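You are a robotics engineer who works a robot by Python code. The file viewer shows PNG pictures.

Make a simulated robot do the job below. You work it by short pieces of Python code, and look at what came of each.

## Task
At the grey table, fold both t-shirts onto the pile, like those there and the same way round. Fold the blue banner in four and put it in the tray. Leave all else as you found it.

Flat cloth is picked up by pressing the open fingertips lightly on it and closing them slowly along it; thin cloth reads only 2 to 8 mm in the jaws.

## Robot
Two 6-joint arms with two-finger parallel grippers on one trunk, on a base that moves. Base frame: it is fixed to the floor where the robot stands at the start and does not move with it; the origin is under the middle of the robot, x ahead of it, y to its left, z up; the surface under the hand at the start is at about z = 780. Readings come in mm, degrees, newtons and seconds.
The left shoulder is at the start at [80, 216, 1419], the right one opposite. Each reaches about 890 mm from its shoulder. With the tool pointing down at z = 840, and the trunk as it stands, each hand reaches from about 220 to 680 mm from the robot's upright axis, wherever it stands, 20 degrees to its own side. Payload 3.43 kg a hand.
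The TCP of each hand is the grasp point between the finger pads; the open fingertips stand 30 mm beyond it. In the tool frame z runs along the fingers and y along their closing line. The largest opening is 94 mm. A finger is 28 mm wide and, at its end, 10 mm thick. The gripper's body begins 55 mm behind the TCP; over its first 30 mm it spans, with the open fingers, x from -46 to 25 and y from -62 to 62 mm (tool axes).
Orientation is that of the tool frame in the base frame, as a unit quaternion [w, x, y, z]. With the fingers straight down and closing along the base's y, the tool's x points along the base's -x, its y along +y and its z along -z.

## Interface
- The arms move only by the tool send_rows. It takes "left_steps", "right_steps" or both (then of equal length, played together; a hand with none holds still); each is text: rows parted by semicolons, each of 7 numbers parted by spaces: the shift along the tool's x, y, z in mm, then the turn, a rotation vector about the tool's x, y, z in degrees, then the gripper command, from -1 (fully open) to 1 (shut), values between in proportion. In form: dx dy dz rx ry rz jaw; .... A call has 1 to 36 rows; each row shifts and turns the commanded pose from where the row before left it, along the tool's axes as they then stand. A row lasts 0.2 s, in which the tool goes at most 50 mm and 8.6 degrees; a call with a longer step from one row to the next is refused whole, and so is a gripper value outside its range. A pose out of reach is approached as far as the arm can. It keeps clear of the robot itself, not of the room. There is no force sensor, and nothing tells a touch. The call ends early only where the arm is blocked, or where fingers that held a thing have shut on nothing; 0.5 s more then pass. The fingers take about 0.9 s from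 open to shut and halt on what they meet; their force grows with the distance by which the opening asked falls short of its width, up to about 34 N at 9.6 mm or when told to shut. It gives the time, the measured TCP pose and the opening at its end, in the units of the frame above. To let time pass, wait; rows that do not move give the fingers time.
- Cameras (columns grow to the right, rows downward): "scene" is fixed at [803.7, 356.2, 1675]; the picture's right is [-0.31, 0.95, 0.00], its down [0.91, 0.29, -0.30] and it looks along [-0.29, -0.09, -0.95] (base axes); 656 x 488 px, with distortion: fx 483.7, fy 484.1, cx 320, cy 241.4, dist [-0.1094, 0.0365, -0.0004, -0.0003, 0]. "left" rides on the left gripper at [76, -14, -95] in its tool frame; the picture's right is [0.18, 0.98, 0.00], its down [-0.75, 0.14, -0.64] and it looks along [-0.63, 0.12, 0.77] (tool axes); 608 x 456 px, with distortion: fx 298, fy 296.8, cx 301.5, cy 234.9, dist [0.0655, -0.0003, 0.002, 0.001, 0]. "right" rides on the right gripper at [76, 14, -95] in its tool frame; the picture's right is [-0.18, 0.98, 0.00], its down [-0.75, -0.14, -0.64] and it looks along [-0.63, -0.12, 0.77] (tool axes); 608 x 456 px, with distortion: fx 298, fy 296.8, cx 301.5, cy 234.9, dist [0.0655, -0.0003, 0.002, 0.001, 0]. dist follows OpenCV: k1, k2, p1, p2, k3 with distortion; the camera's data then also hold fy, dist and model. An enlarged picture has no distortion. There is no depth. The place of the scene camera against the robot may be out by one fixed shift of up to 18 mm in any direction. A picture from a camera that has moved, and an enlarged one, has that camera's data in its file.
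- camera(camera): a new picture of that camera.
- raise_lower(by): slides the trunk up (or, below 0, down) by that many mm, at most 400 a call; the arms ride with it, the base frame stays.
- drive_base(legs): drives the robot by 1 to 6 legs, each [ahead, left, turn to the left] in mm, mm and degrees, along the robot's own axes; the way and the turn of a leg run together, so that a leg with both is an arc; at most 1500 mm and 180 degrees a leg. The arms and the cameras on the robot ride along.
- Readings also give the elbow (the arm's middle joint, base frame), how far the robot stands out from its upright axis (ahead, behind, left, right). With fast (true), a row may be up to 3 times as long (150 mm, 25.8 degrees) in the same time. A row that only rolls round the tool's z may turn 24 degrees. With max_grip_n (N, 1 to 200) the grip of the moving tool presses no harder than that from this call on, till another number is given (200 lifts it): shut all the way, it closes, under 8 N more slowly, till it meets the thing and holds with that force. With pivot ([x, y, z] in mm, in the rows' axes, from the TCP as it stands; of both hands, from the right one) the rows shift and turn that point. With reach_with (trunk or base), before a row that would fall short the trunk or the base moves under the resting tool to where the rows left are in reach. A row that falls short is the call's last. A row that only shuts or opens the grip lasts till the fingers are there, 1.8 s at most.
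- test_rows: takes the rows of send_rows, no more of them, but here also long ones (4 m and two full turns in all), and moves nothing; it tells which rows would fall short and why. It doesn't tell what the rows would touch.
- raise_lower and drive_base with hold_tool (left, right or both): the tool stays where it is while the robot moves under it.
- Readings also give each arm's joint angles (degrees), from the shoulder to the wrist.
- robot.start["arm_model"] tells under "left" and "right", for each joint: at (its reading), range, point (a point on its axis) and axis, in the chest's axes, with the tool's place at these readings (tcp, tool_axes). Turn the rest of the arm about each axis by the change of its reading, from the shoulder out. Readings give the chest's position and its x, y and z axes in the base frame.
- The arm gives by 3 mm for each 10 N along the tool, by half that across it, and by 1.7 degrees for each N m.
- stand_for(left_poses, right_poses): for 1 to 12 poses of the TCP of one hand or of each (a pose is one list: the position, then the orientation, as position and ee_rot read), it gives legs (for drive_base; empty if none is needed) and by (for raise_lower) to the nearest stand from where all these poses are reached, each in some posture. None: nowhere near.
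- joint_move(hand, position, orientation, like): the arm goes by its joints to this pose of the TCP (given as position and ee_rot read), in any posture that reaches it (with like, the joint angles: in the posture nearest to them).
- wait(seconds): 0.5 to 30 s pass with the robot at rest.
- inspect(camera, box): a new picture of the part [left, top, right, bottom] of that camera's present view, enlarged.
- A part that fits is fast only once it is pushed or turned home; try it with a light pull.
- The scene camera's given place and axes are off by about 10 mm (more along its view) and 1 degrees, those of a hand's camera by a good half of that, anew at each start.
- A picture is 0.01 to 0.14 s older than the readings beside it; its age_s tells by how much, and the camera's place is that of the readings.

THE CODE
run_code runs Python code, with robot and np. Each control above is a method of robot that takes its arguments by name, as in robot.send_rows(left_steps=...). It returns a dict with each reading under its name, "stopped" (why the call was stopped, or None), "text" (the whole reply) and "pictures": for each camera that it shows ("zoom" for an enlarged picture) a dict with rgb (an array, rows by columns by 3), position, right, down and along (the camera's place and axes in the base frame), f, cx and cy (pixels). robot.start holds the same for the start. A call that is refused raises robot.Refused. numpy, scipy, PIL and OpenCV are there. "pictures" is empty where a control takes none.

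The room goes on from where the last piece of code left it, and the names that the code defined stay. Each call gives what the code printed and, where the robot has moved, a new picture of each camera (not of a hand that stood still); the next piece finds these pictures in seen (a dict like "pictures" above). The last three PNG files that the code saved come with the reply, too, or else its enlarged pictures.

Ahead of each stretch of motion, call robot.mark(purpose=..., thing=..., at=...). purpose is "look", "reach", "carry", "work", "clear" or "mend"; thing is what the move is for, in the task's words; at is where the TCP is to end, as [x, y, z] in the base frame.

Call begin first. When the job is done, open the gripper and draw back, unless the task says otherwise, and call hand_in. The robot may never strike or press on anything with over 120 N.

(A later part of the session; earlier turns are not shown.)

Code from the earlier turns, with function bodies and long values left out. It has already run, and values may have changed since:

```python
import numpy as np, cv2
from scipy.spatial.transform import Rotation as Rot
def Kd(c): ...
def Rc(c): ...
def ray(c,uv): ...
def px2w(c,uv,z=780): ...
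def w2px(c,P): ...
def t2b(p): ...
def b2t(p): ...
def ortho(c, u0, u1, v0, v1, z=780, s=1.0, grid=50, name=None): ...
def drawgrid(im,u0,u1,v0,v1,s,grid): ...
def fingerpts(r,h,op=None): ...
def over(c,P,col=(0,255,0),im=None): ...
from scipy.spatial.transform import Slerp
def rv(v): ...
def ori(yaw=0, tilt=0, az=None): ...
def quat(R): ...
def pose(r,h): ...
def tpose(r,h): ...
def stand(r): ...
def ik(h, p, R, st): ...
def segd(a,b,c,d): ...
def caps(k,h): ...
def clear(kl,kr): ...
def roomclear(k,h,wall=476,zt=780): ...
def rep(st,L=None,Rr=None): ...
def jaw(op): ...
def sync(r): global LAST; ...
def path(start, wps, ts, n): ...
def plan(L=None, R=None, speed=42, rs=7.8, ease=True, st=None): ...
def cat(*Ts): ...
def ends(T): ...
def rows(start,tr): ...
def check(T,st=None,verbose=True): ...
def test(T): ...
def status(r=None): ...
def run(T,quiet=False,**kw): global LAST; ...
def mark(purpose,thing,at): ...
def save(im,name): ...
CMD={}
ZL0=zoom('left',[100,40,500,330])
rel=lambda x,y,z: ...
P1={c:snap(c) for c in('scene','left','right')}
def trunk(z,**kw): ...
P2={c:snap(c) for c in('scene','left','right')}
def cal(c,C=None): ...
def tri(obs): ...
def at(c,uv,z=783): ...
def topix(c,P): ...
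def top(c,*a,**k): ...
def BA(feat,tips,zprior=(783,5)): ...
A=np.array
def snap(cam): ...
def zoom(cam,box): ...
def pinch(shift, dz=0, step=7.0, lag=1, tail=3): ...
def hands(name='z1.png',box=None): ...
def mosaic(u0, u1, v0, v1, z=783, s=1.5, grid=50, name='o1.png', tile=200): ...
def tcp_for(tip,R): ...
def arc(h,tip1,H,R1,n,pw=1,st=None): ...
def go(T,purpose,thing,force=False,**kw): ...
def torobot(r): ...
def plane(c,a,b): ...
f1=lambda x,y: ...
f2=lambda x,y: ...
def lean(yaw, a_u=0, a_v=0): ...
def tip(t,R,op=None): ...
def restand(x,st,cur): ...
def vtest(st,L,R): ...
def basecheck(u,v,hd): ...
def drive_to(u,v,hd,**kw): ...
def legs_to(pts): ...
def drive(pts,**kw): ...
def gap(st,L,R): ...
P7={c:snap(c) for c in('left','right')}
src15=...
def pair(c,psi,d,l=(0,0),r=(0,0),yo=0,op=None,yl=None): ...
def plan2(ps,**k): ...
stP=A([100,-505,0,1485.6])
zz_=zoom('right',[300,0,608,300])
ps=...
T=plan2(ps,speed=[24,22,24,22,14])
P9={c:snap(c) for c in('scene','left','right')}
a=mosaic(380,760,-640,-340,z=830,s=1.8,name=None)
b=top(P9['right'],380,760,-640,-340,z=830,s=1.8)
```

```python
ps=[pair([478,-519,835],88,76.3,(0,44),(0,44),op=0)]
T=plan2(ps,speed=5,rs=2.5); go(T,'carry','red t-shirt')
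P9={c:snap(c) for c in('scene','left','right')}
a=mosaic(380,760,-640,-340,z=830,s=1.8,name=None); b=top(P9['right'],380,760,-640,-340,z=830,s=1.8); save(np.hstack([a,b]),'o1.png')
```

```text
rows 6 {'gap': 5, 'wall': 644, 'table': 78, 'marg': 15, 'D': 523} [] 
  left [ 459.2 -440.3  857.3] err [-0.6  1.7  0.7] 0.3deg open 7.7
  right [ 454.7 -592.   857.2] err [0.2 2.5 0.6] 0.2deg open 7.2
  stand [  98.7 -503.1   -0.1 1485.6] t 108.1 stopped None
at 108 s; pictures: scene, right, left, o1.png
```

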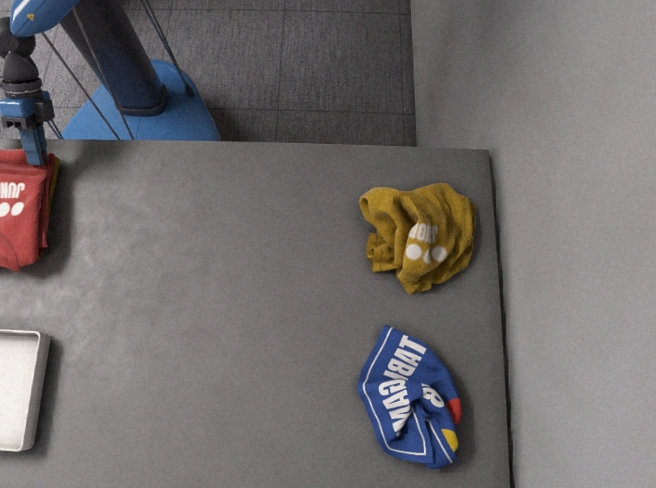

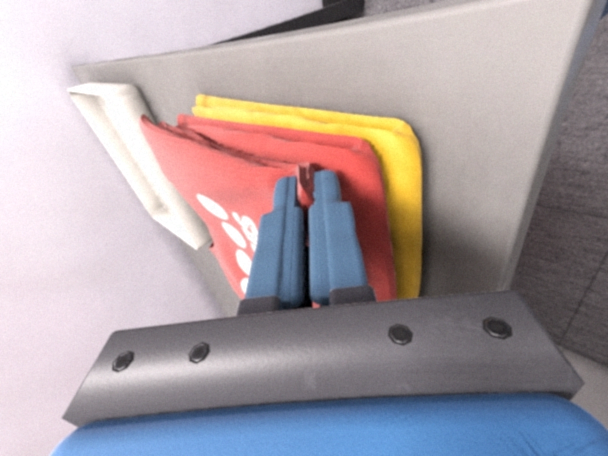

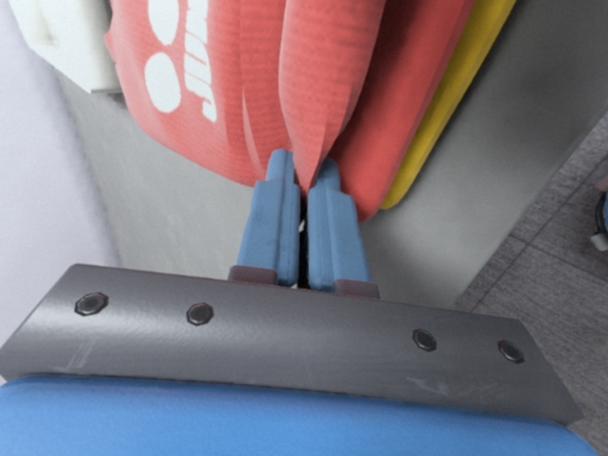

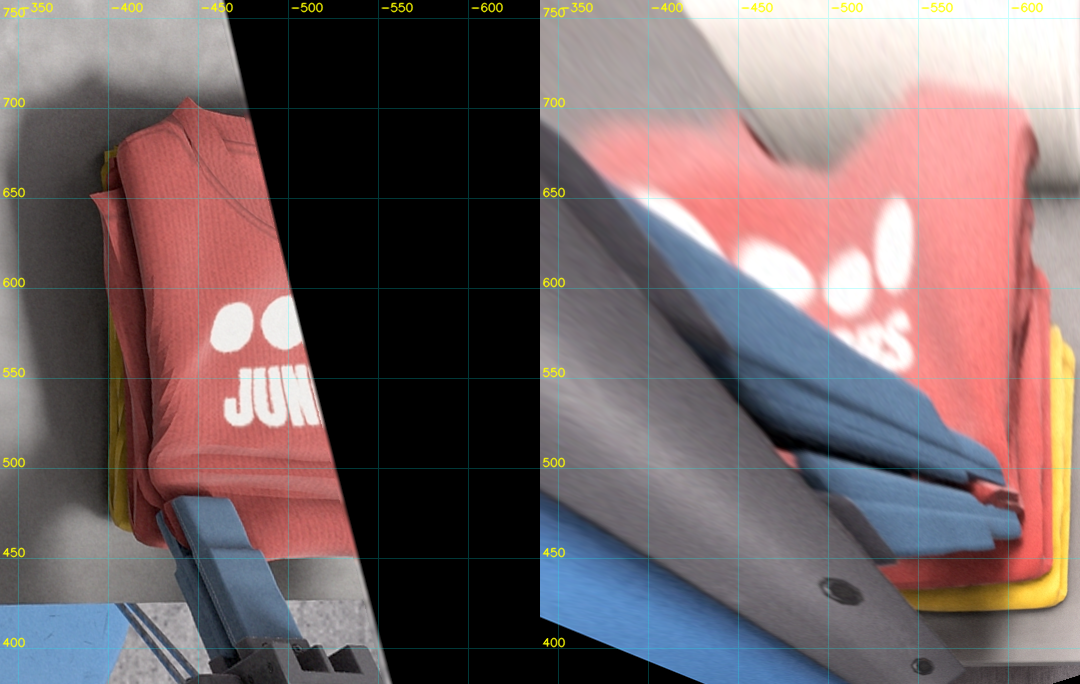

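```python
ps=[pair([473,-521,834],88,76.3,(0,45),(0,45),op=0),pair([478,-521,840],88,76.3,(0,45),(0,45),op=26),pair([440,-521,842],88,78,(0,38),(0,38),op=28),pair([432,-515,900],88,86,(0,28),(0,28),op=40)]
T=plan2(ps,speed=[5,3,12,25],rs=4); go(T,'clear','red t-shirt')
P9={c:snap(c) for c in('scene','left','right')}
a=mosaic(380,760,-640,-340,z=830,s=1.8,name=None); b=top(P9['right'],380,760,-640,-340,z=830,s=1.8); save(np.hstack([a,b]),'o1.png')
```

```text
rows 10 {'gap': 5, 'wall': 624, 'table': 77, 'marg': 11, 'D': 525} [] 
  left [ 419.7 -427.4  926.9] err [-1.2  1.2  0.4] 0.1deg open 39.9
  right [ 414.4 -598.3  926.7] err [-0.5  2.2  0.2] 0.2deg open 39.9
  stand [  98.3 -503.2   -0.1 1485.5] t 110.7 stopped None
at 111 s; pictures: scene, right, left, o1.png
```

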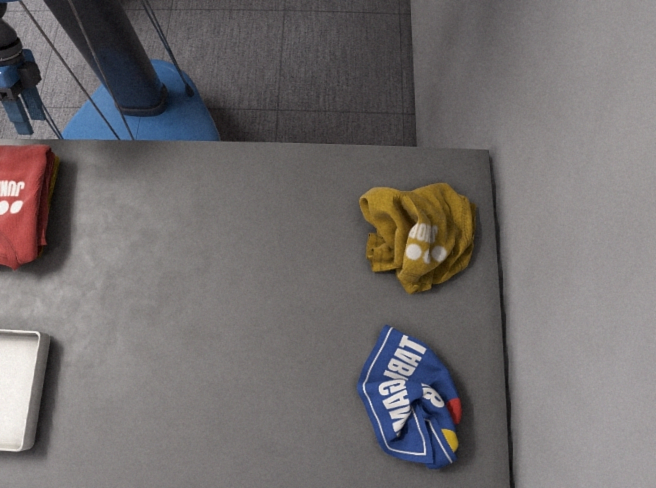

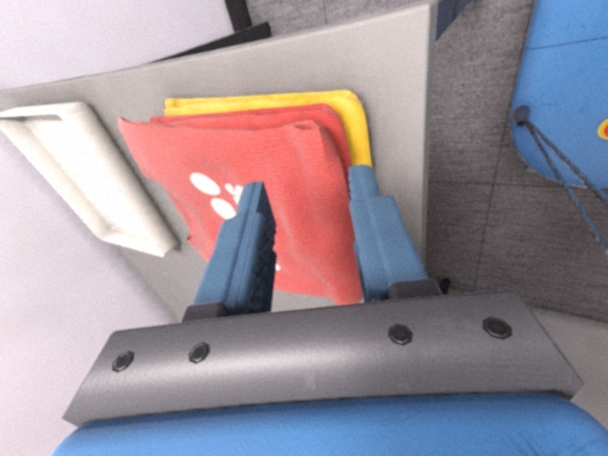

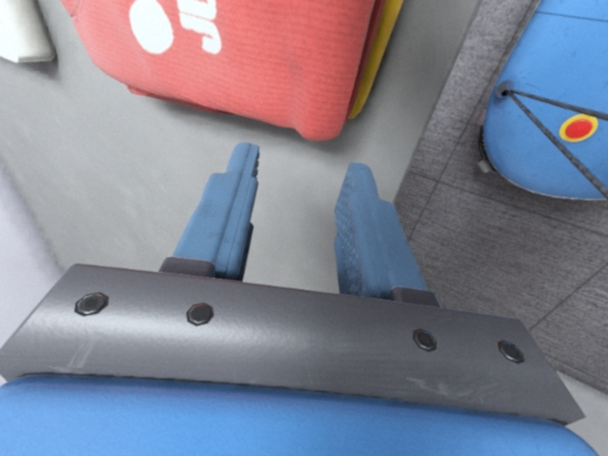

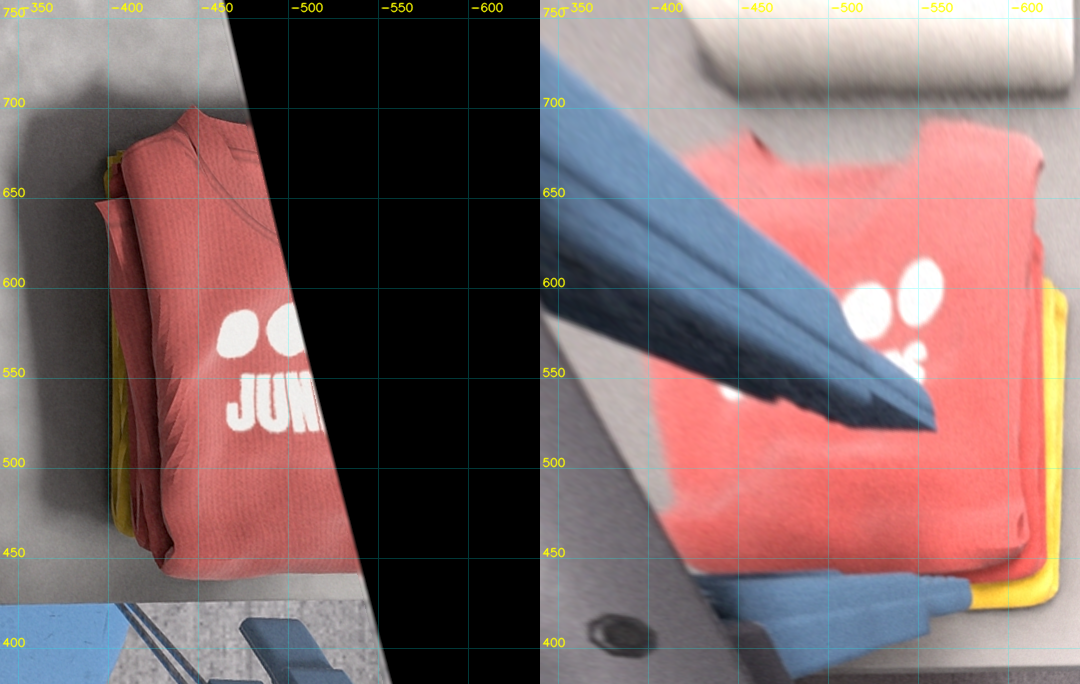

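```python
def bright(im,g=0.65): return (255*(np.clip(im,0,255)/255.)**g).astype(np.uint8)
im=mosaic(450,720,190,460,z=800,s=4,grid=0,name=None,tile=110); save(drawgrid(bright(im,0.8),450,720,190,460,4,50),'o1.png')
a=zoom('scene',[380,235,460,295]); b=zoom('scene',[352,222,432,282]); save(bright(np.hstack([a['rgb'],b['rgb']])),'z1.png')
c1=cv2.resize(P2['left']['rgb'][90:300,470:608],None,fx=3,fy=3,interpolation=cv2.INTER_CUBIC); c2=cv2.resize(P7['right']['rgb'][0:210,470:608],None,fx=3,fy=3,interpolation=cv2.INTER_CUBIC)
save(bright(np.hstack([c1,cv2.resize(ZL0['rgb'],(843,630))]),0.75),'z2.png')
```

```text
at 111 s; pictures: o1.png, z1.png, z2.png
```

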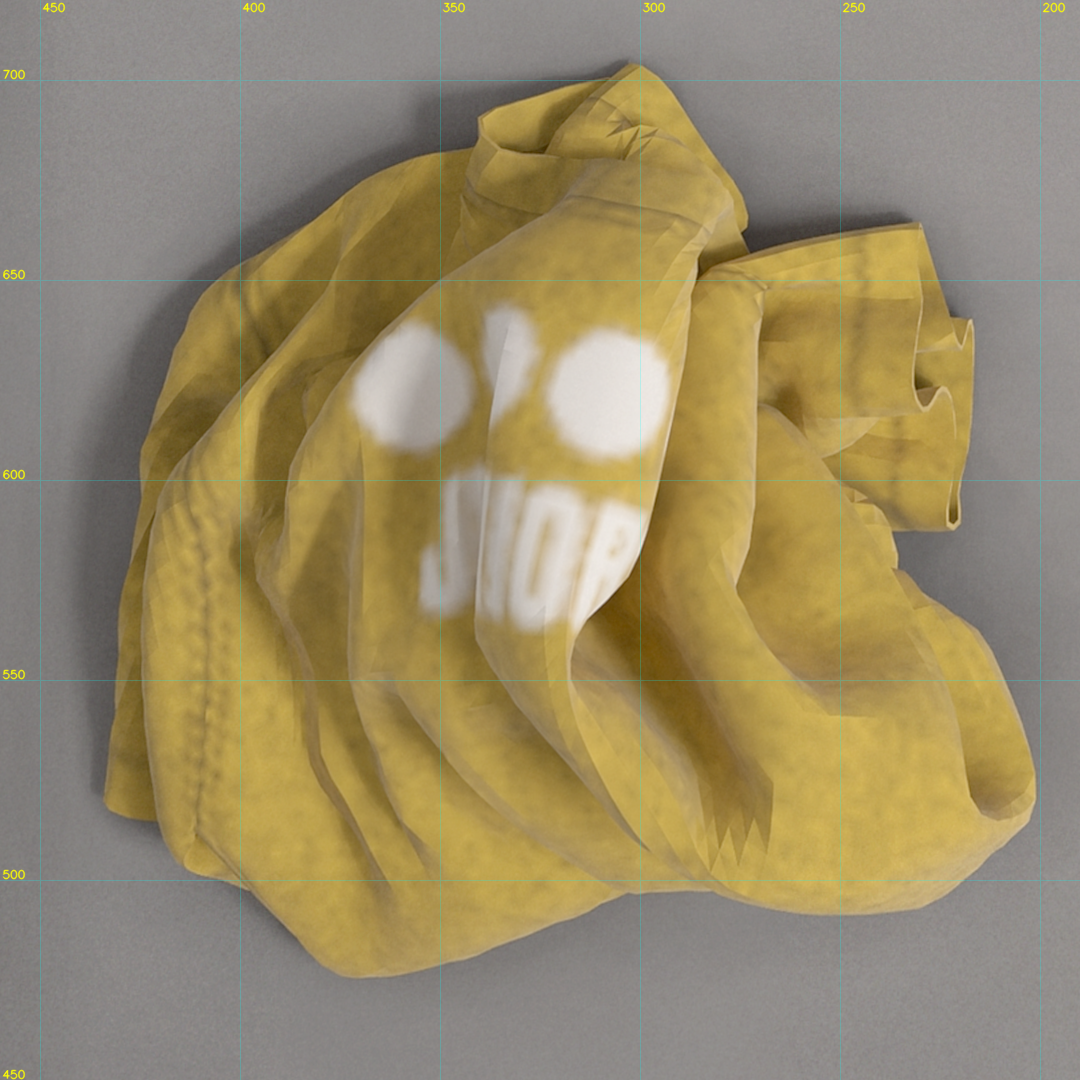

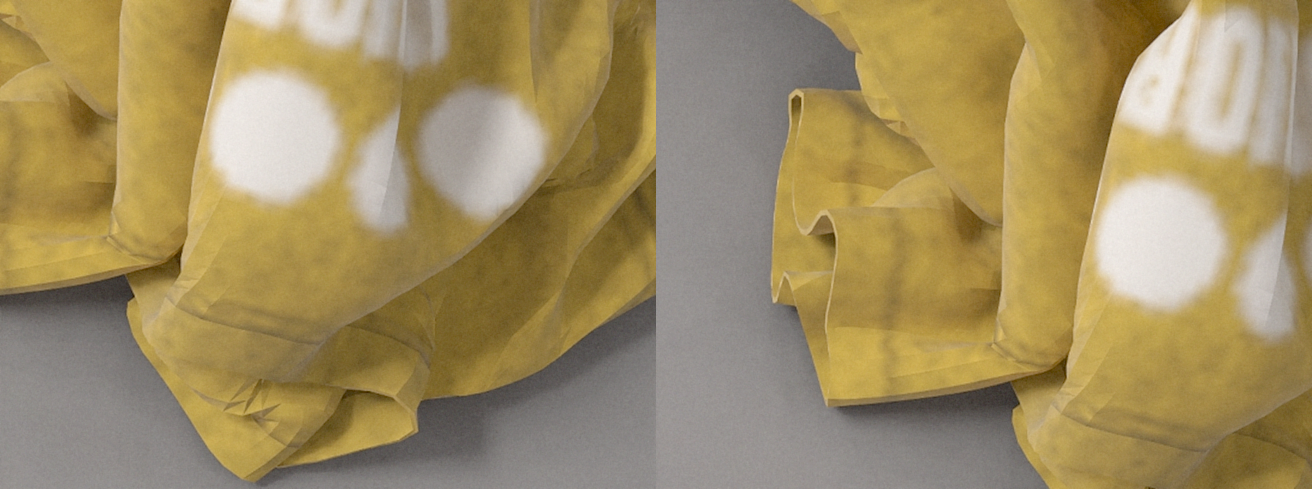

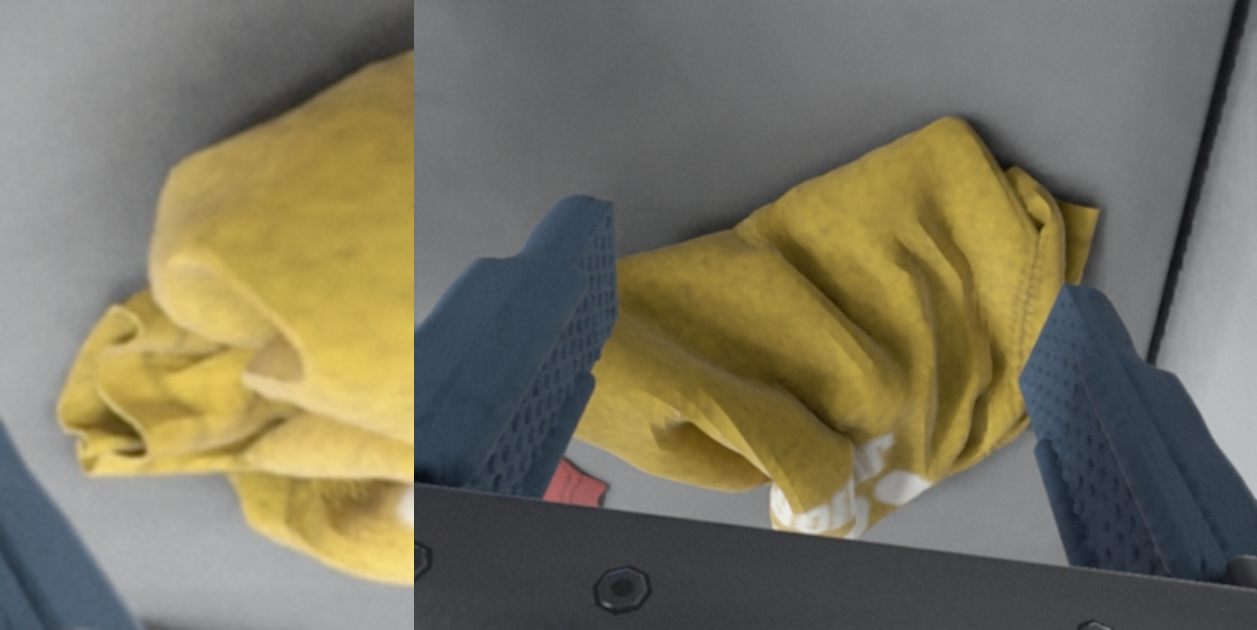

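```python
stY=A([165,85,8,1485.6]); print(basecheck(*stY[:3]))
RLy=ori(135); RRy=lean(0,0,-5)
rep(stY,tip([637,395,782],RLy)[:2],tip([635,230,782],RRy)[:2])
mark('reach','yellow t-shirt',[637,395,812]); drive([[120,-200,0],[165,85,8]])
T=plan(L=[tip([600,345,905],lean(125,-8,-6),56),tip([638,394,860],lean(135,0,-2),52)],R=[tip([580,170,900],lean(25,-8,-8),56),tip([633,222,860],lean(0,0,-10),50)],speed=[42,30])
go(T,'reach','yellow t-shirt')
PY={c:snap(c) for c in('scene','left','right')}
a=top(PY['left'],550,730,310,490,z=786,s=3,grid=20); b=top(PY['right'],550,730,140,320,z=790,s=3,grid=20); save(bright(np.hstack([a,b]),0.8),'o2.png')
```

```text
{'stay': 120, 'leg': 93, 'wall': 66}
 l: ok D637 J[  3  17  55   0 -72 124] Ez1150 room[17 85] r: ok D677 J[ 34  32  30  -4 -59 -40] Ez1199 room[179  81] gap 39
{'stay': 120, 'leg': 82, 'wall': 66}
  left [473.2 204.8 926.4] err [0. 0. 0.] 0.0deg open 39.9
  right [491.7  35.  926.4] err [0. 0. 0.] 0.0deg open 39.9
  stand [ 165.2   86.2    7.8 1485.6] t 115.2 stopped None
rows 14 {'gap': 23, 'wall': 22, 'table': 153, 'marg': 23, 'D': 611} [] 
  left [638.2 392.9 891.1] err [ 0.2 -0.   1.1] 0.3deg open 51.0
  right [633.  215.  889.9] err [ 0.  -1.8  0.4] 0.2deg open 51.0
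  stand [ 165.    84.4    7.8 1485.6] t 119.4 stopped None
at 119 s; pictures: scene, right, left, o2.png
```

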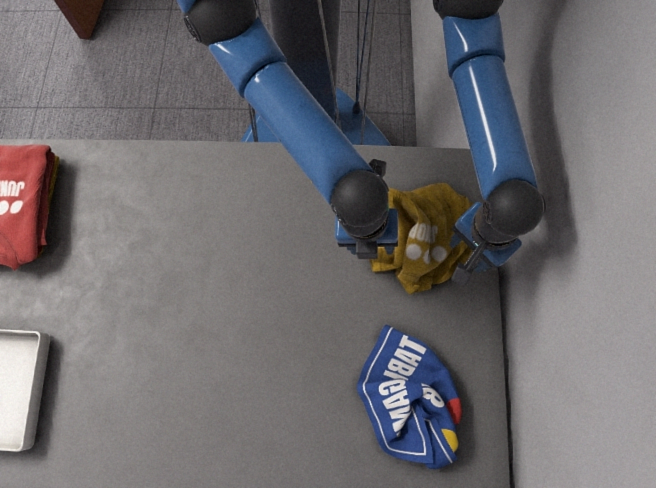

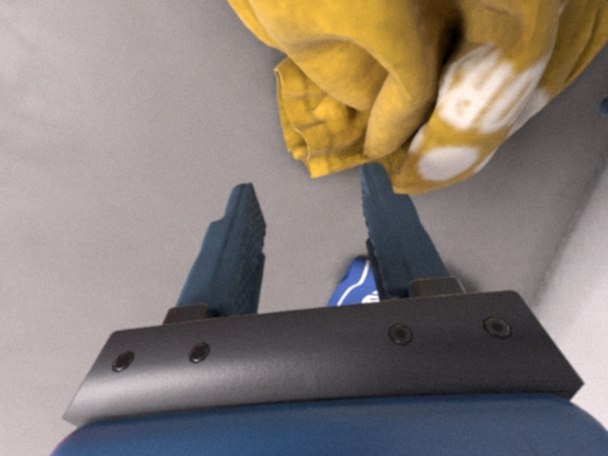

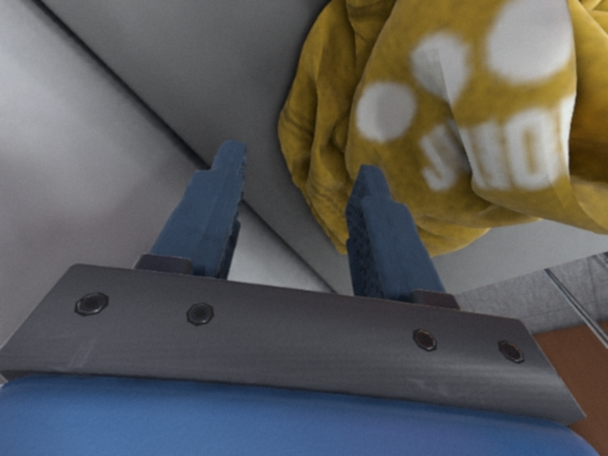

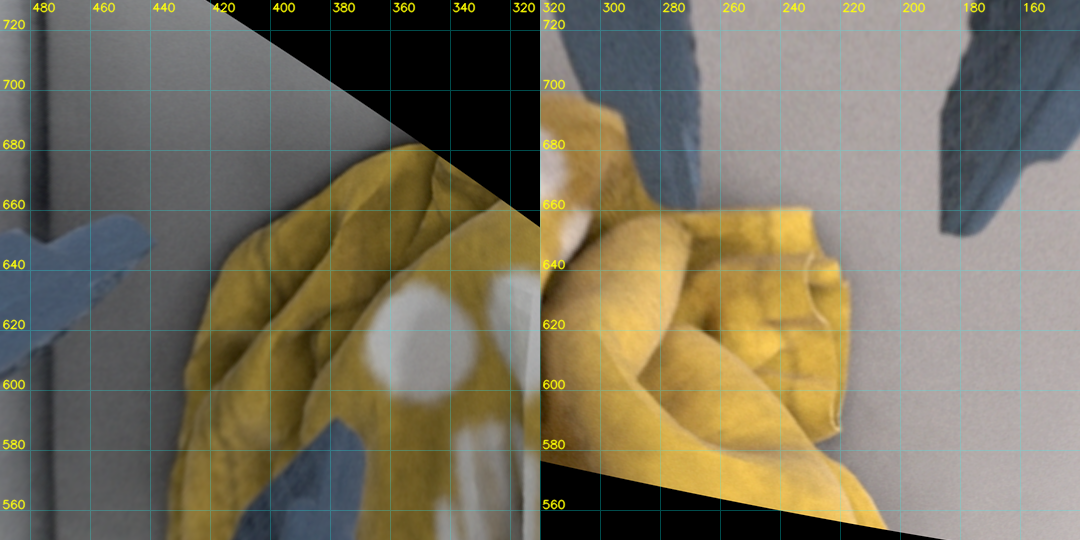

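```python
T=plan(L=[tip([642,398,815],lean(135,0,0),48),tip([640,397,781.5],RLy,48)],R=[tip([633,231,815],lean(0,0,-5),47),tip([633,234,781],lean(0,0,-3),47)],speed=[20,9])
go(T,'reach','yellow t-shirt')
mark('work','yellow t-shirt',[630,387,811])
r=run(pinch(dict(left=[-9,-9,0],right=[0,14,0]),lag=-0.3,dz=0)); hands();
```

```text
rows 7 {'gap': 32, 'wall': 14, 'table': 81, 'marg': 18, 'D': 683} [(5, 'right', [35, 34, 26, -3, -58, -42], 679), (6, 'right', [36, 37, 20, -3, -55, -42], 683)] 
every row is in reach
Traceback (most recent call last):
  File "code57", line 3, in <module>
    go(T,'reach','yellow t-shirt')
    ~~^^^^^^^^^^^^^^^^^^^^^^^^^^^^
RuntimeError: not run
at 119 s; pictures: scene
```

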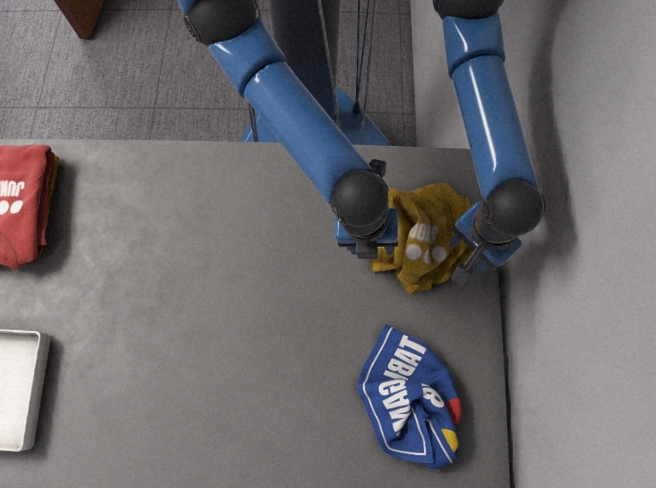

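```python
RLy=lean(135,2.5,-2.5); RRy=lean(0,-3,-4)
T=plan(L=[tip([642,397,815],RLy,48),tip([640,396,781.8],RLy,48)],R=[tip([633,231,815],lean(0,-2,-6),47),tip([632,234,781.5],RRy,47)],speed=[20,9])
go(T,'reach','yellow t-shirt')
mark('work','yellow t-shirt',[630,387,811])
r=run(pinch(dict(left=[-9,-9,0],right=[0,14,0]),lag=-0.3,dz=0)); hands();
```

```text
rows 7 {'gap': 25, 'wall': 20, 'table': 81, 'marg': 30, 'D': 674} [] 
  left [642.4 394.3 816.1] err [ 1.1 -0.4  4.4] 0.2deg open 47.6
  right [630.1 230.8 813.1] err [-0.3 -1.1  1.7] 0.3deg open 48.0
  stand [ 163.7   83.7    7.8 1485.8] t 121.2 stopped None
  left [634.4 386.  815.9] err [2.1 0.3 4.2] 0.3deg open 5.7
  right [631.2 245.3 813.6] err [ 0.7 -0.6  2.2] 0.2deg open 4.9
  stand [ 164.1   83.9    7.8 1485.6] t 123.2 stopped None
at 123 s; pictures: scene, right, left, z1.png
```

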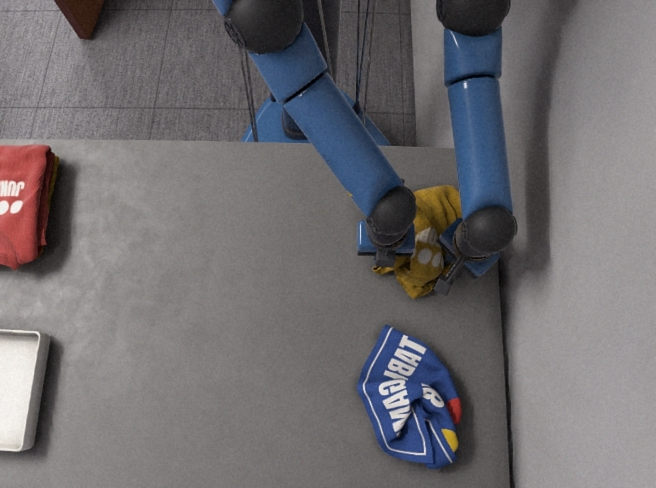

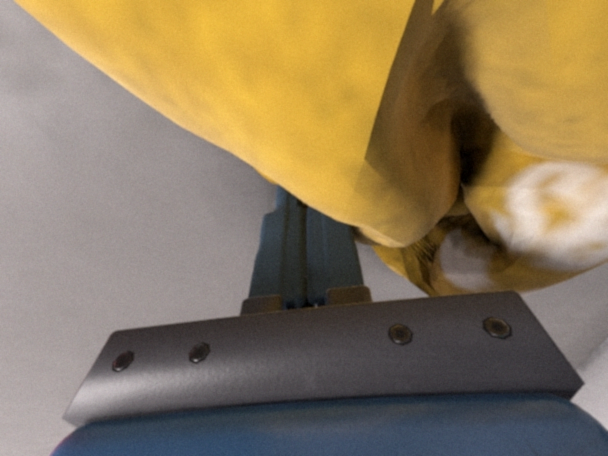

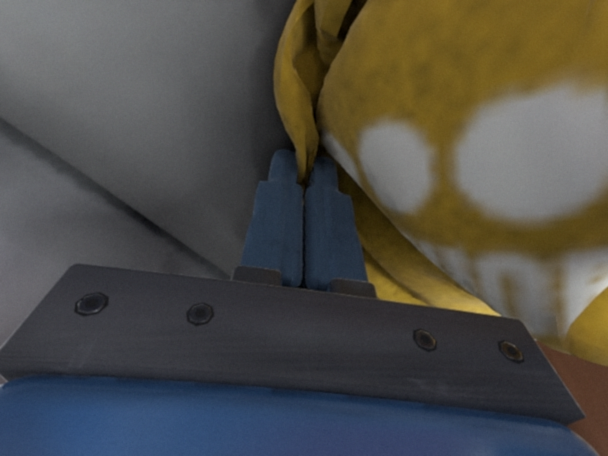

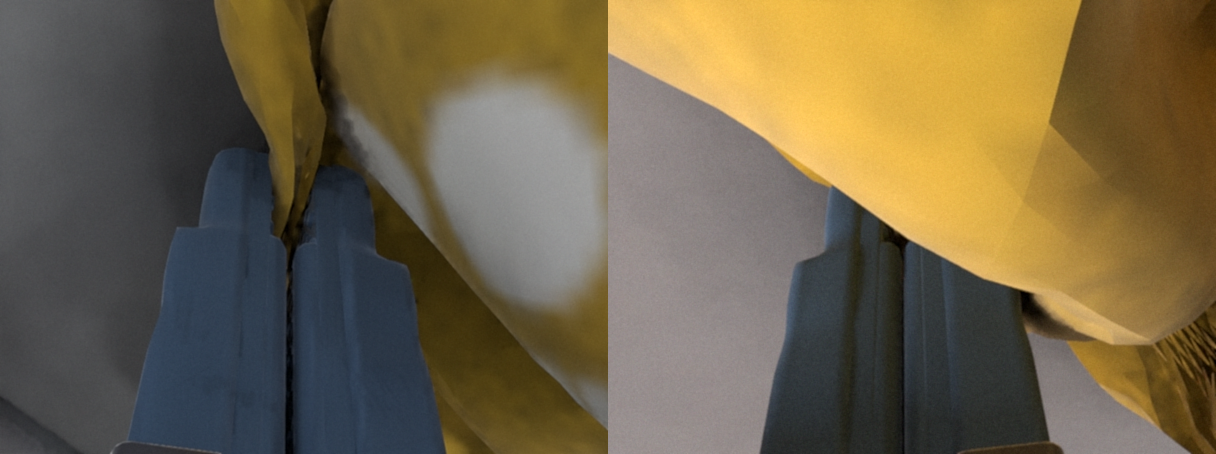

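```python
T=plan(L=[tip([630,370,880],lean(125,-10,-3)),tip([660,290,1030],lean(105,-35,0)),tip([730,190,1180],lean(90,-55,5)),tip([770,150,1290],lean(90,-62,5))],
       R=[tip([628,195,850],lean(0,-10,-10)),tip([655,60,970],lean(0,-28,-22)),tip([725,-100,1100],lean(0,-48,-28)),tip([770,-160,1205],lean(0,-55,-28))],speed=[30,40,40,34])
go(T,'work','yellow t-shirt')
```

```text
rows 17 {'gap': 20, 'wall': 35, 'table': 98, 'marg': 18, 'D': 654} [] 
  left [ 743.9  150.2 1304.7] err [ 0.4 -1.   0.7] 0.3deg open 5.5
  right [ 745.4 -169.3 1220.9] err [-0.1 -1.3  0.7] 0.2deg open 4.5
  stand [ 165.3   84.7    7.8 1485.6] t 127.3 stopped None
at 127 s; pictures: scene, right, left
```

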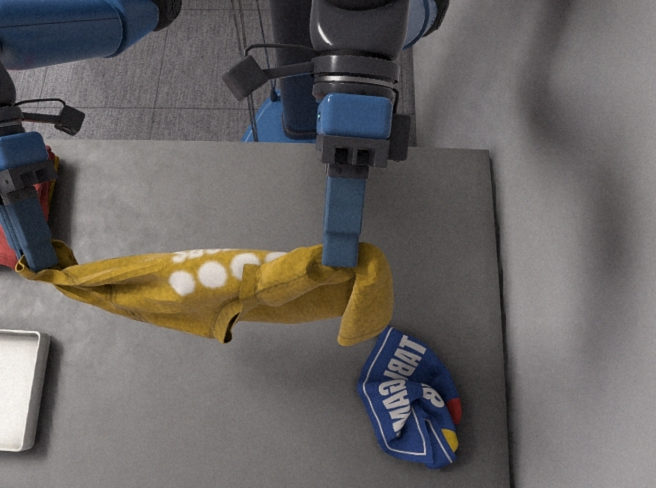

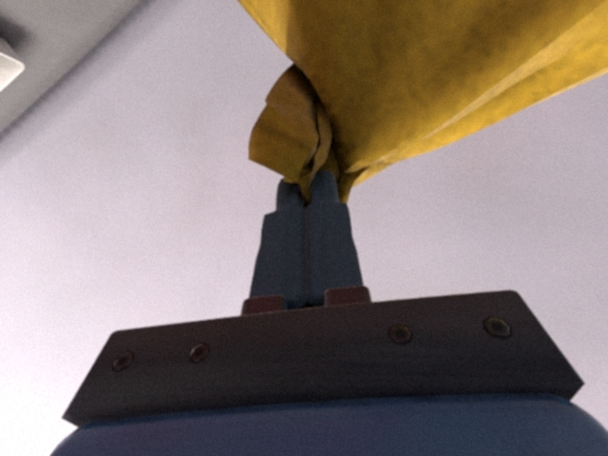

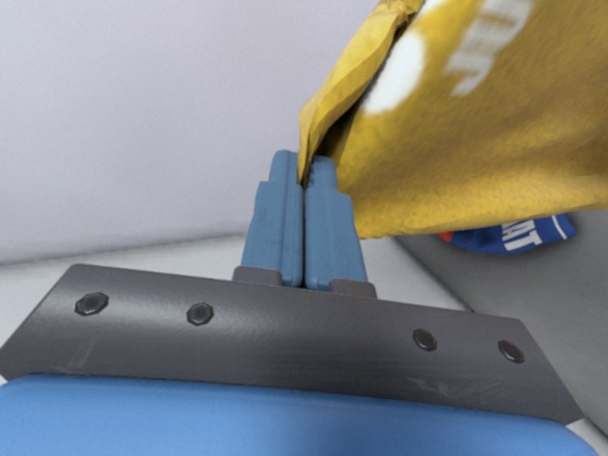

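```python
def lay1():
    Ls=[tip([838,-335,1290],ori(10,68,-42)),tip([838,-335,1212],ori(8,66,-42)),tip([840,-200,1110],ori(5,56,-34)),tip([840,-30,950],ori(0,42,-20)),tip([840,135,805],ori(0,30,-5))]
    Rs=[tip([488,-335,1205],ori(-75,48,-22)),tip([488,-335,1127],ori(-80,42,-20)),tip([488,-215,1035],ori(-85,36,0)),tip([487,-75,905],ori(-90,28,25)),tip([487,48,800],ori(-90,24,50))]
    return Ls,Rs
Ls,Rs=lay1()
for st in ([150,30,-20,1486],[130,30,-22,1486],[150,40,-25,1486],[120,20,-25,1486]):
    print(st,basecheck(*st[:3]))
    for l,r_ in zip(Ls,Rs): rep(st,l[:2],r_[:2])
```

```text
[150, 30, -20, 1486] {'stay': 94, 'leg': 126, 'wall': 170}
 l: ok D557 J[-26  40  84  -5 -56  56] Ez1232 room[216 397] r: NO D225 J[ -2 -10 155   0 -97 -53] Ez1122 room[612 380] gap 155
 l: ok D577 J[-26  36  77  -5 -48  55] Ez1215 room[216 380] r: ok D276 J[ -3 -16 145  -2 -88 -57] Ez1127 room[596 375] gap 155
 l: ok D540 J[-18  22  88  -4 -55  44] Ez1165 room[216 330] r: ok D328 J[ 16 -23 136  -3 -76 -81] Ez1138 room[592 290] gap 135
 l: ok D564 J[ -5  12  81  -4 -52  26] Ez1140 room[216 200] r: ok D449 J[  38  -17  111   -3  -66 -108] Ez1129 room[481 175] gap 108
 l: ok D642 J[ 12  17  53  -2 -40   9] Ez1151 room[216  78] r: ok D573 J[  52   -2   79   -9  -54 -119] Ez1123 room[375  81] gap 125
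[130, 30, -22, 1486] {'stay': 112, 'leg': 138, 'wall': 176}
 l: ok D562 J[-23  41  82  -3 -55  55] Ez1236 room[221 401] r: NO D248 J[  3  -5 151   2 -97 -55] Ez1122 room[621 381] gap 150
 l: ok D583 J[-23  37  76  -4 -47  54] Ez1219 room[221 384] r: ok D296 J[  1 -11 142   0 -89 -60] Ez1123 room[609 375] gap 151
 l: ok D547 J[-14  23  86  -3 -54  42] Ez1168 room[221 333] r: ok D346 J[ 18 -18 132  -2 -78 -81] Ez1130 room[592 290] gap 130
 l: ok D573 J[ -1  14  79  -3 -51  24] Ez1144 room[221 200] r: ok D464 J[  38  -13  107   -4  -67 -106] Ez1124 room[481 175] gap 105
 l: ok D650 J[ 15  20  49  -2 -39   8] Ez1158 room[221  78] r: ok D587 J[  52    2   75  -10  -54 -116] Ez1125 room[375  81] gap 128
[150, 40, -25, 1486] {'stay': 89, 'leg': 128, 'wall': 174}
 l: ok D544 J[-22  38  87  -6 -58  57] Ez1224 room[219 389] r: NO D245 J[  3  -6 151   0 -97 -53] Ez1122 room[610 378] gap 157
 l: ok D565 J[-22  34  81  -6 -49  56] Ez1206 room[219 371] r: ok D294 J[  1 -12 142  -3 -89 -57] Ez1124 room[595 375] gap 156
 l: ok D528 J[-14  20  92  -5 -56  44] Ez1158 room[219 323] r: ok D341 J[ 18 -19 133  -4 -78 -79] Ez1132 room[592 290] gap 136
 l: ok D553 J[  0  10  85  -4 -53  26] Ez1135 room[219 200] r: ok D458 J[  40  -15  109   -5  -67 -104] Ez1126 room[481 175] gap 108
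 l: ok D632 J[ 17  14  58  -2 -42   9] Ez1143 room[219  78] r: ok D579 J[  54    0   77  -10  -55 -115] Ez1124 room[375  81] gap 120
[120, 20, -25, 1486] {'stay': 119, 'leg': 152, 'wall': 194}
 l: ok D551 J[-18  39  85  -2 -57  53] Ez1228 room[239 393] r: NO D264 J[ 10  -2 148   5 -97 -57] Ez1122 room[630 384] gap 145
 l: ok D572 J[-18  35  79  -2 -48  52] Ez1211 room[239 376] r: ok D310 J[  8  -8 139   2 -89 -62] Ez1122 room[626 375] gap 146
 l: ok D539 J[-10  22  89  -1 -55  40] Ez1164 room[239 329] r: ok D361 J[ 24 -15 129  -1 -79 -84] Ez1126 room[592 290] gap 123
 l: ok D568 J[  4  13  80  -1 -52  21] Ez1142 room[239 200] r: ok D478 J[  42   -9  104   -4  -67 -106] Ez1122 room[481 175] gap 98
 l: ok D650 J[ 20  20  49   0 -39   5] Ez1158 room[239  78] r: ok D601 J[  55    6   70  -10  -53 -115] Ez1129 room[375  81] gap 125
at 127 s; pictures: none, as the robot has not moved
```

```python
stL=A([105,38,-21,1485.6]); cur=stand(LAST)
Ls[0]=tip([838,-325,1285],ori(10,68,-42)); Rs[0]=tip([490,-325,1198],ori(-75,46,-20))
Ls[-1]=tip([840,135,805],ori(0,35,-5))
for l,r_ in zip(Ls,Rs): rep(stL,l[:2],r_[:2])
l0=restand(Ls[0],stL,cur); r0=restand(Rs[0],stL,cur); print(l0[0],r0[0])
def mid(a,b,s=.5): return Slerp([0,1],Rot.from_matrix(np.array([a,b])))(s).as_matrix()
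tl0=CMD['left'][0]+30*CMD['left'][1][:,2]; tr0=CMD['right'][0]+30*CMD['right'][1][:,2]
tl1=l0[0]+30*l0[1][:,2]; tr1=r0[0]+30*r0[1][:,2]
def swing(tl0,tr0,tl1,tr1,s):
    c=(tl0+tr0)/2*(1-s)+(tl1+tr1)/2*s; d0=(tl0-tr0)/2; d1=(tl1-tr1)/2
    a0,a1=np.arctan2(d0[1],d0[0]),np.arctan2(d1[1],d1[0]); a=a0+(a1-a0)*s; r=np.hypot(*d0[:2])*(1-s)+np.hypot(*d1[:2])*s
    d=A([r*np.cos(a),r*np.sin(a),d0[2]*(1-s)+d1[2]*s]); return c+d,c-d
L_,R_=[],[]
for s in(.33,.66,1):
    a,b=swing(tl0,tr0,tl1,tr1,s); L_.append(tip(a,mid(CMD['left'][1],l0[1],s))); R_.append(tip(b,mid(CMD['right'][1],r0[1],s)))
T=plan(L=L_,R=R_,speed=30)
go(T,'work','yellow t-shirt'); drive([stL[:3]])
save(bright(zoom('scene',[0,130,260,400])['rgb'],0.8),'z1.png')
```

```text
l: ok D584 J[-22  44  76  -1 -51  53] Ez1250 room[210 415] r: ok D271 J[  3  -1 146   1 -99 -56] Ez1122 room[613 380] gap 147
 l: ok D609 J[-23  42  67  -2 -43  52] Ez1241 room[210 406] r: ok D314 J[  0  -7 138   0 -89 -60] Ez1121 room[609 375] gap 151
 l: ok D573 J[-15  28  79  -2 -51  41] Ez1184 room[210 339] r: ok D360 J[ 16 -15 129  -3 -79 -80] Ez1125 room[592 290] gap 130
 l: ok D596 J[ -2  19  71  -3 -49  24] Ez1156 room[210 200] r: ok D475 J[  35  -10  105   -6  -67 -103] Ez1122 room[481 175] gap 109
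 l: ok D666 J[ 13  25  39  -4 -29  11] Ez1172 room[210  67] r: ok D595 J[  48    4   72  -11  -54 -112] Ez1127 room[375  81] gap 127
[ 955.39350785  126.12772096 1296.2381978 ] [ 656.20656796  -51.19823795 1218.83975111]
rows 8 {'gap': 147, 'wall': 112, 'table': 298, 'marg': 1, 'D': 584} [] 
  left [ 956.3  125.1 1295.1] err [ 0.9 -1.  -1.1] 0.3deg open 5.6
  right [ 657.5  -51.4 1218.3] err [ 1.3 -0.2 -0.5] 0.3deg open 4.5
  stand [ 166.5   85.     7.8 1485.6] t 131.3 stopped None
{'stay': 123, 'leg': 92, 'wall': 84}
  left [ 820.8 -297.  1296.3] err [0. 0. 0.] 0.0deg open 5.5
  right [ 474.6 -314.2 1218.9] err [0. 0. 0.] 0.0deg open 4.5
  stand [ 103.3   35.6  -20.  1485.6] t 133.7 stopped None
at 134 s; pictures: scene, right, left, z1.png
```

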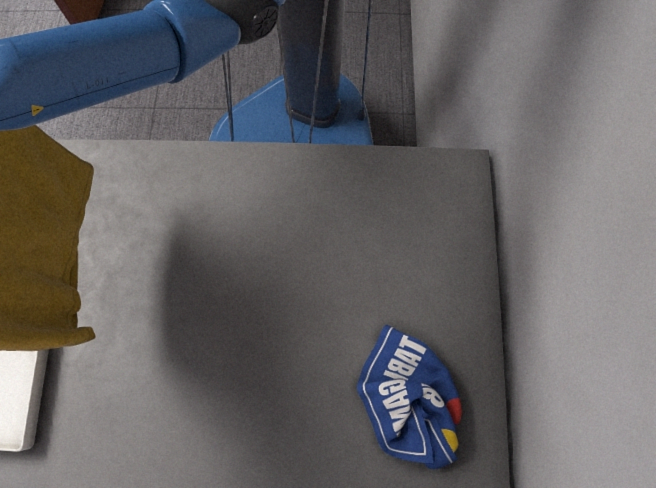

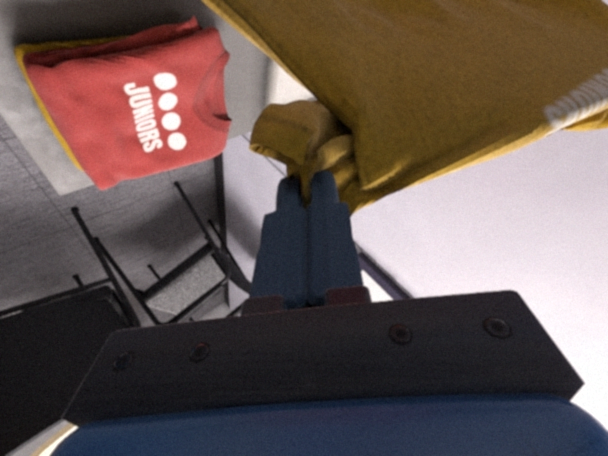

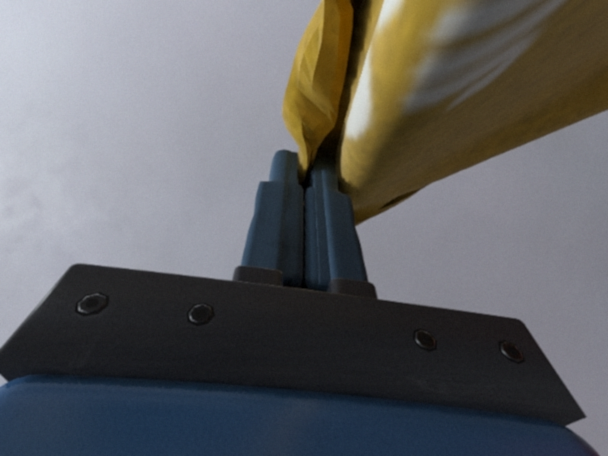

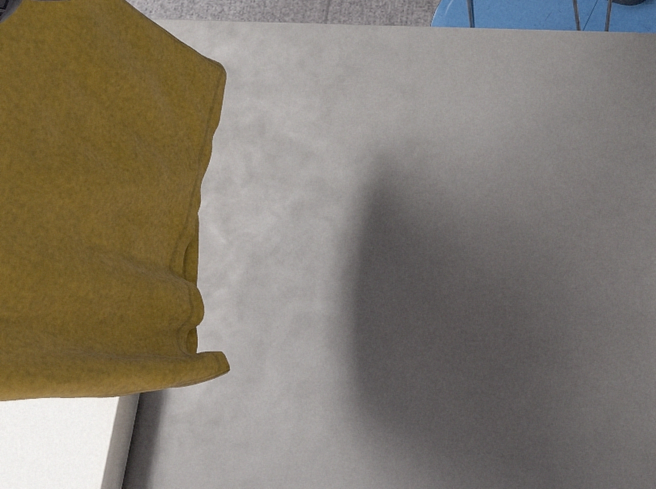

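```python
src16=r'''
def atv(c,uv,v):
    cc=cal(c); d=b2t(ray(cc,uv)[0]); p=b2t(cc['position']); return (p+d*(v-p[1])/d[1]).round(0)
def atu(c,uv,u):
    cc=cal(c); d=b2t(ray(cc,uv)[0]); p=b2t(cc['position']); return (p+d*(u-p[0])/d[0]).round(0)
def bright(im,g=0.65): return (255*(np.clip(im,0,255)/255.)**g).astype(np.uint8)
def mid(a,b,s=.5): return Slerp([0,1],Rot.from_matrix(np.array([a,b])))(s).as_matrix()
def tipof(h): return CMD[h][0]+30*CMD[h][1][:,2]
'''
open('u.py','a').write(src16); exec(src16)
Sx=snap('scene'); print(tipof('left'),tipof('right'))
for uv in[(93,168),(80,230),(79,300),(78,335),(95,336)]: print(uv,atv(Sx,uv,-315),atv(Sx,uv,-290))
save(bright(zoom('scene',[0,240,150,360])['rgb'],0.55),'z1.png')
```

```text
[ 841.74536865 -315.26750239 1284.97041301] [ 495.1247467  -321.23655236 1198.19936777]
(93, 168) [ 498. -315.  856.] [ 519. -290.  902.]
(80, 230) [ 625. -315.  859.] [ 638. -290.  905.]
(79, 300) [ 748. -315.  818.] [ 755. -290.  866.]
(78, 335) [ 811. -315.  800.] [ 814. -290.  849.]
(95, 336) [ 807. -315.  729.] [ 810. -290.  782.]
at 137 s; pictures: z1.png
```

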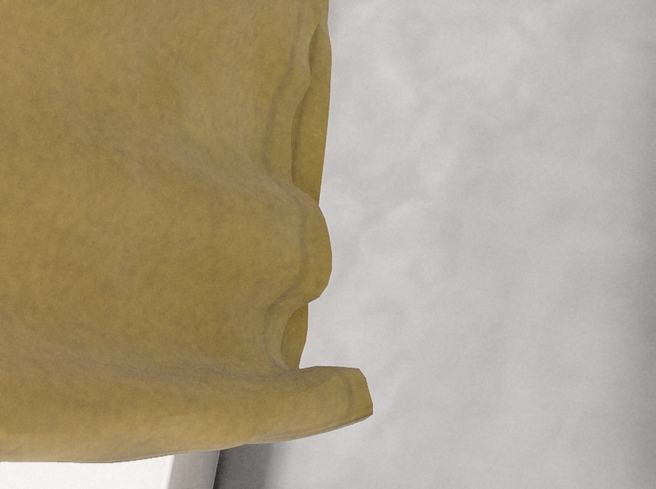

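```python
L_=[tip([908,-340,1236],ori(8,76,-40)),tip([880,-270,1178],ori(6,68,-38)),tip([860,-150,1082],ori(4,56,-30)),tip([857,-20,962],ori(0,46,-20)),tip([857,60,880],ori(0,42,-12)),tip([856,132,805],ori(0,40,-5))]
R_=[tip([561,-346,1149],ori(-78,44,-18)),tip([533,-276,1091],ori(-82,40,-8)),tip([513,-156,995],ori(-86,34,8)),tip([510,-35,880],ori(-90,28,28)),tip([509,20,825],ori(-90,25,42)),tip([509,45,802],ori(-90,24,50))]
T=plan(L=L_,R=R_,speed=[30,26,32,32,28,20])
go(T,'work','yellow t-shirt'); mosaic(400,1030,-400,250,s=1.5);
```

```text
rows 26 {'gap': 98, 'wall': 210, 'table': 55, 'marg': 8, 'D': 679} [] 
  left [837.6 135.2 826.9] err [ 0.9  1.5 -1.1] 0.6deg open 5.5
  right [503.2  37.4 829.7] err [2.1 1.8 0.3] 0.4deg open 4.7
  stand [ 105.4   37.1  -20.  1485.6] t 142.3 stopped None
at 143 s; pictures: scene, right, left, o1.png
```

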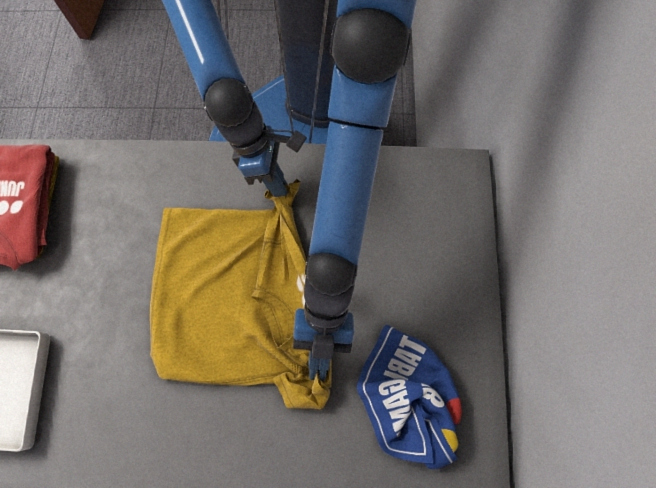

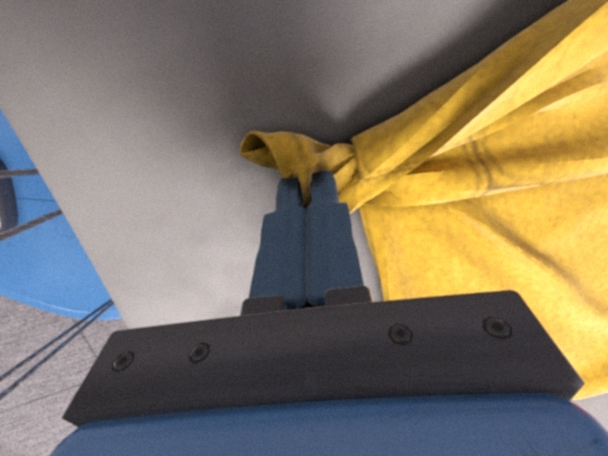

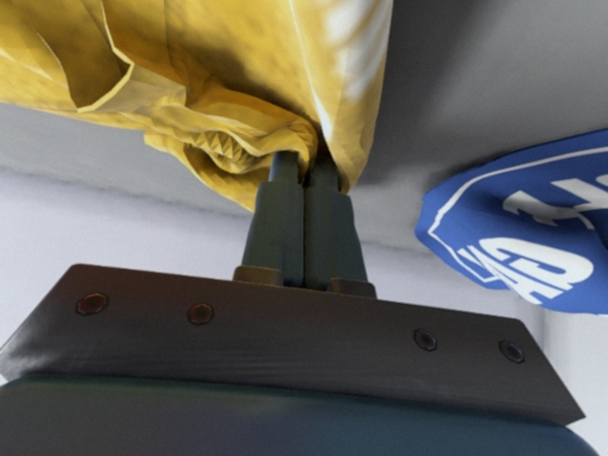

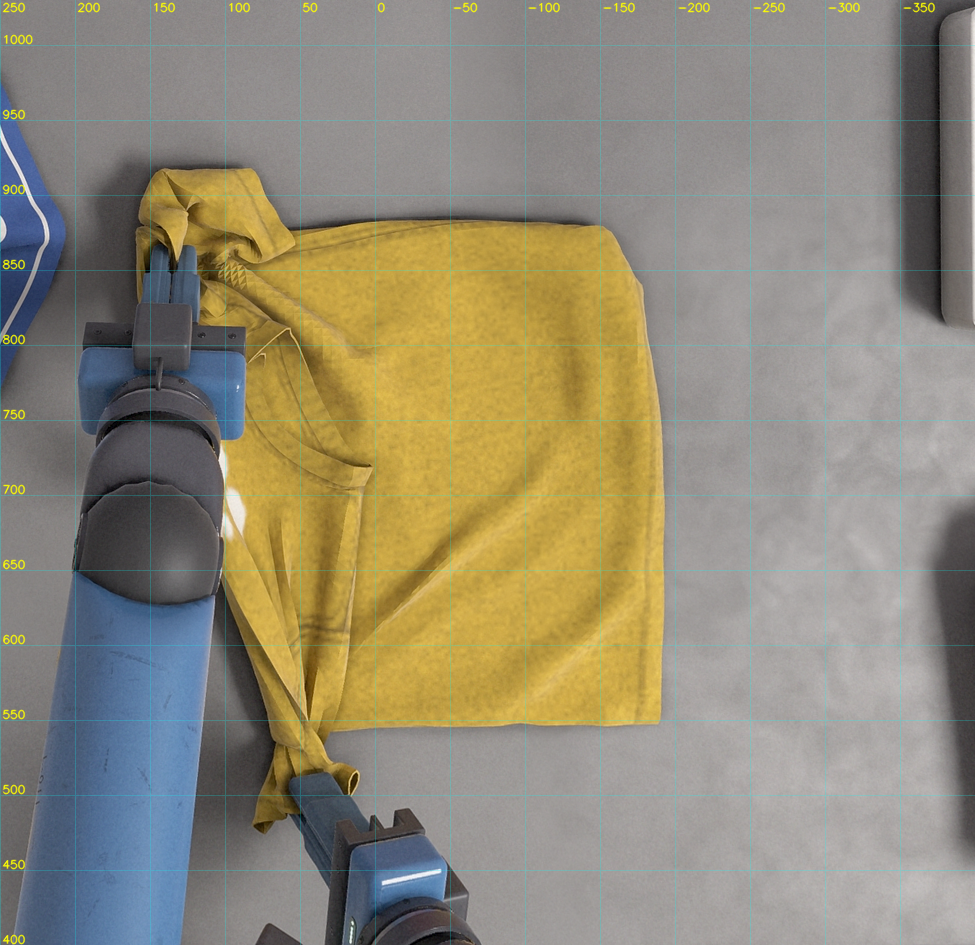

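```python
im=mosaic(450,950,-30,190,z=790,s=2.6,grid=0,name=None,tile=110); save(drawgrid(bright(im,0.85),450,950,-30,190,2.6,50),'o1.png')
a=zoom('left',[0,0,420,315]); b=zoom('right',[220,20,608,310]); save(bright(np.hstack([a['rgb'],b['rgb']]),0.8),'z1.png')
a=zoom('scene',[135,300,245,390]); b=zoom('scene',[255,335,355,415]); save(bright(np.hstack([a['rgb'],b['rgb']]),0.7),'z2.png')
```

```text
at 143 s; pictures: o1.png, z1.png, z2.png
```

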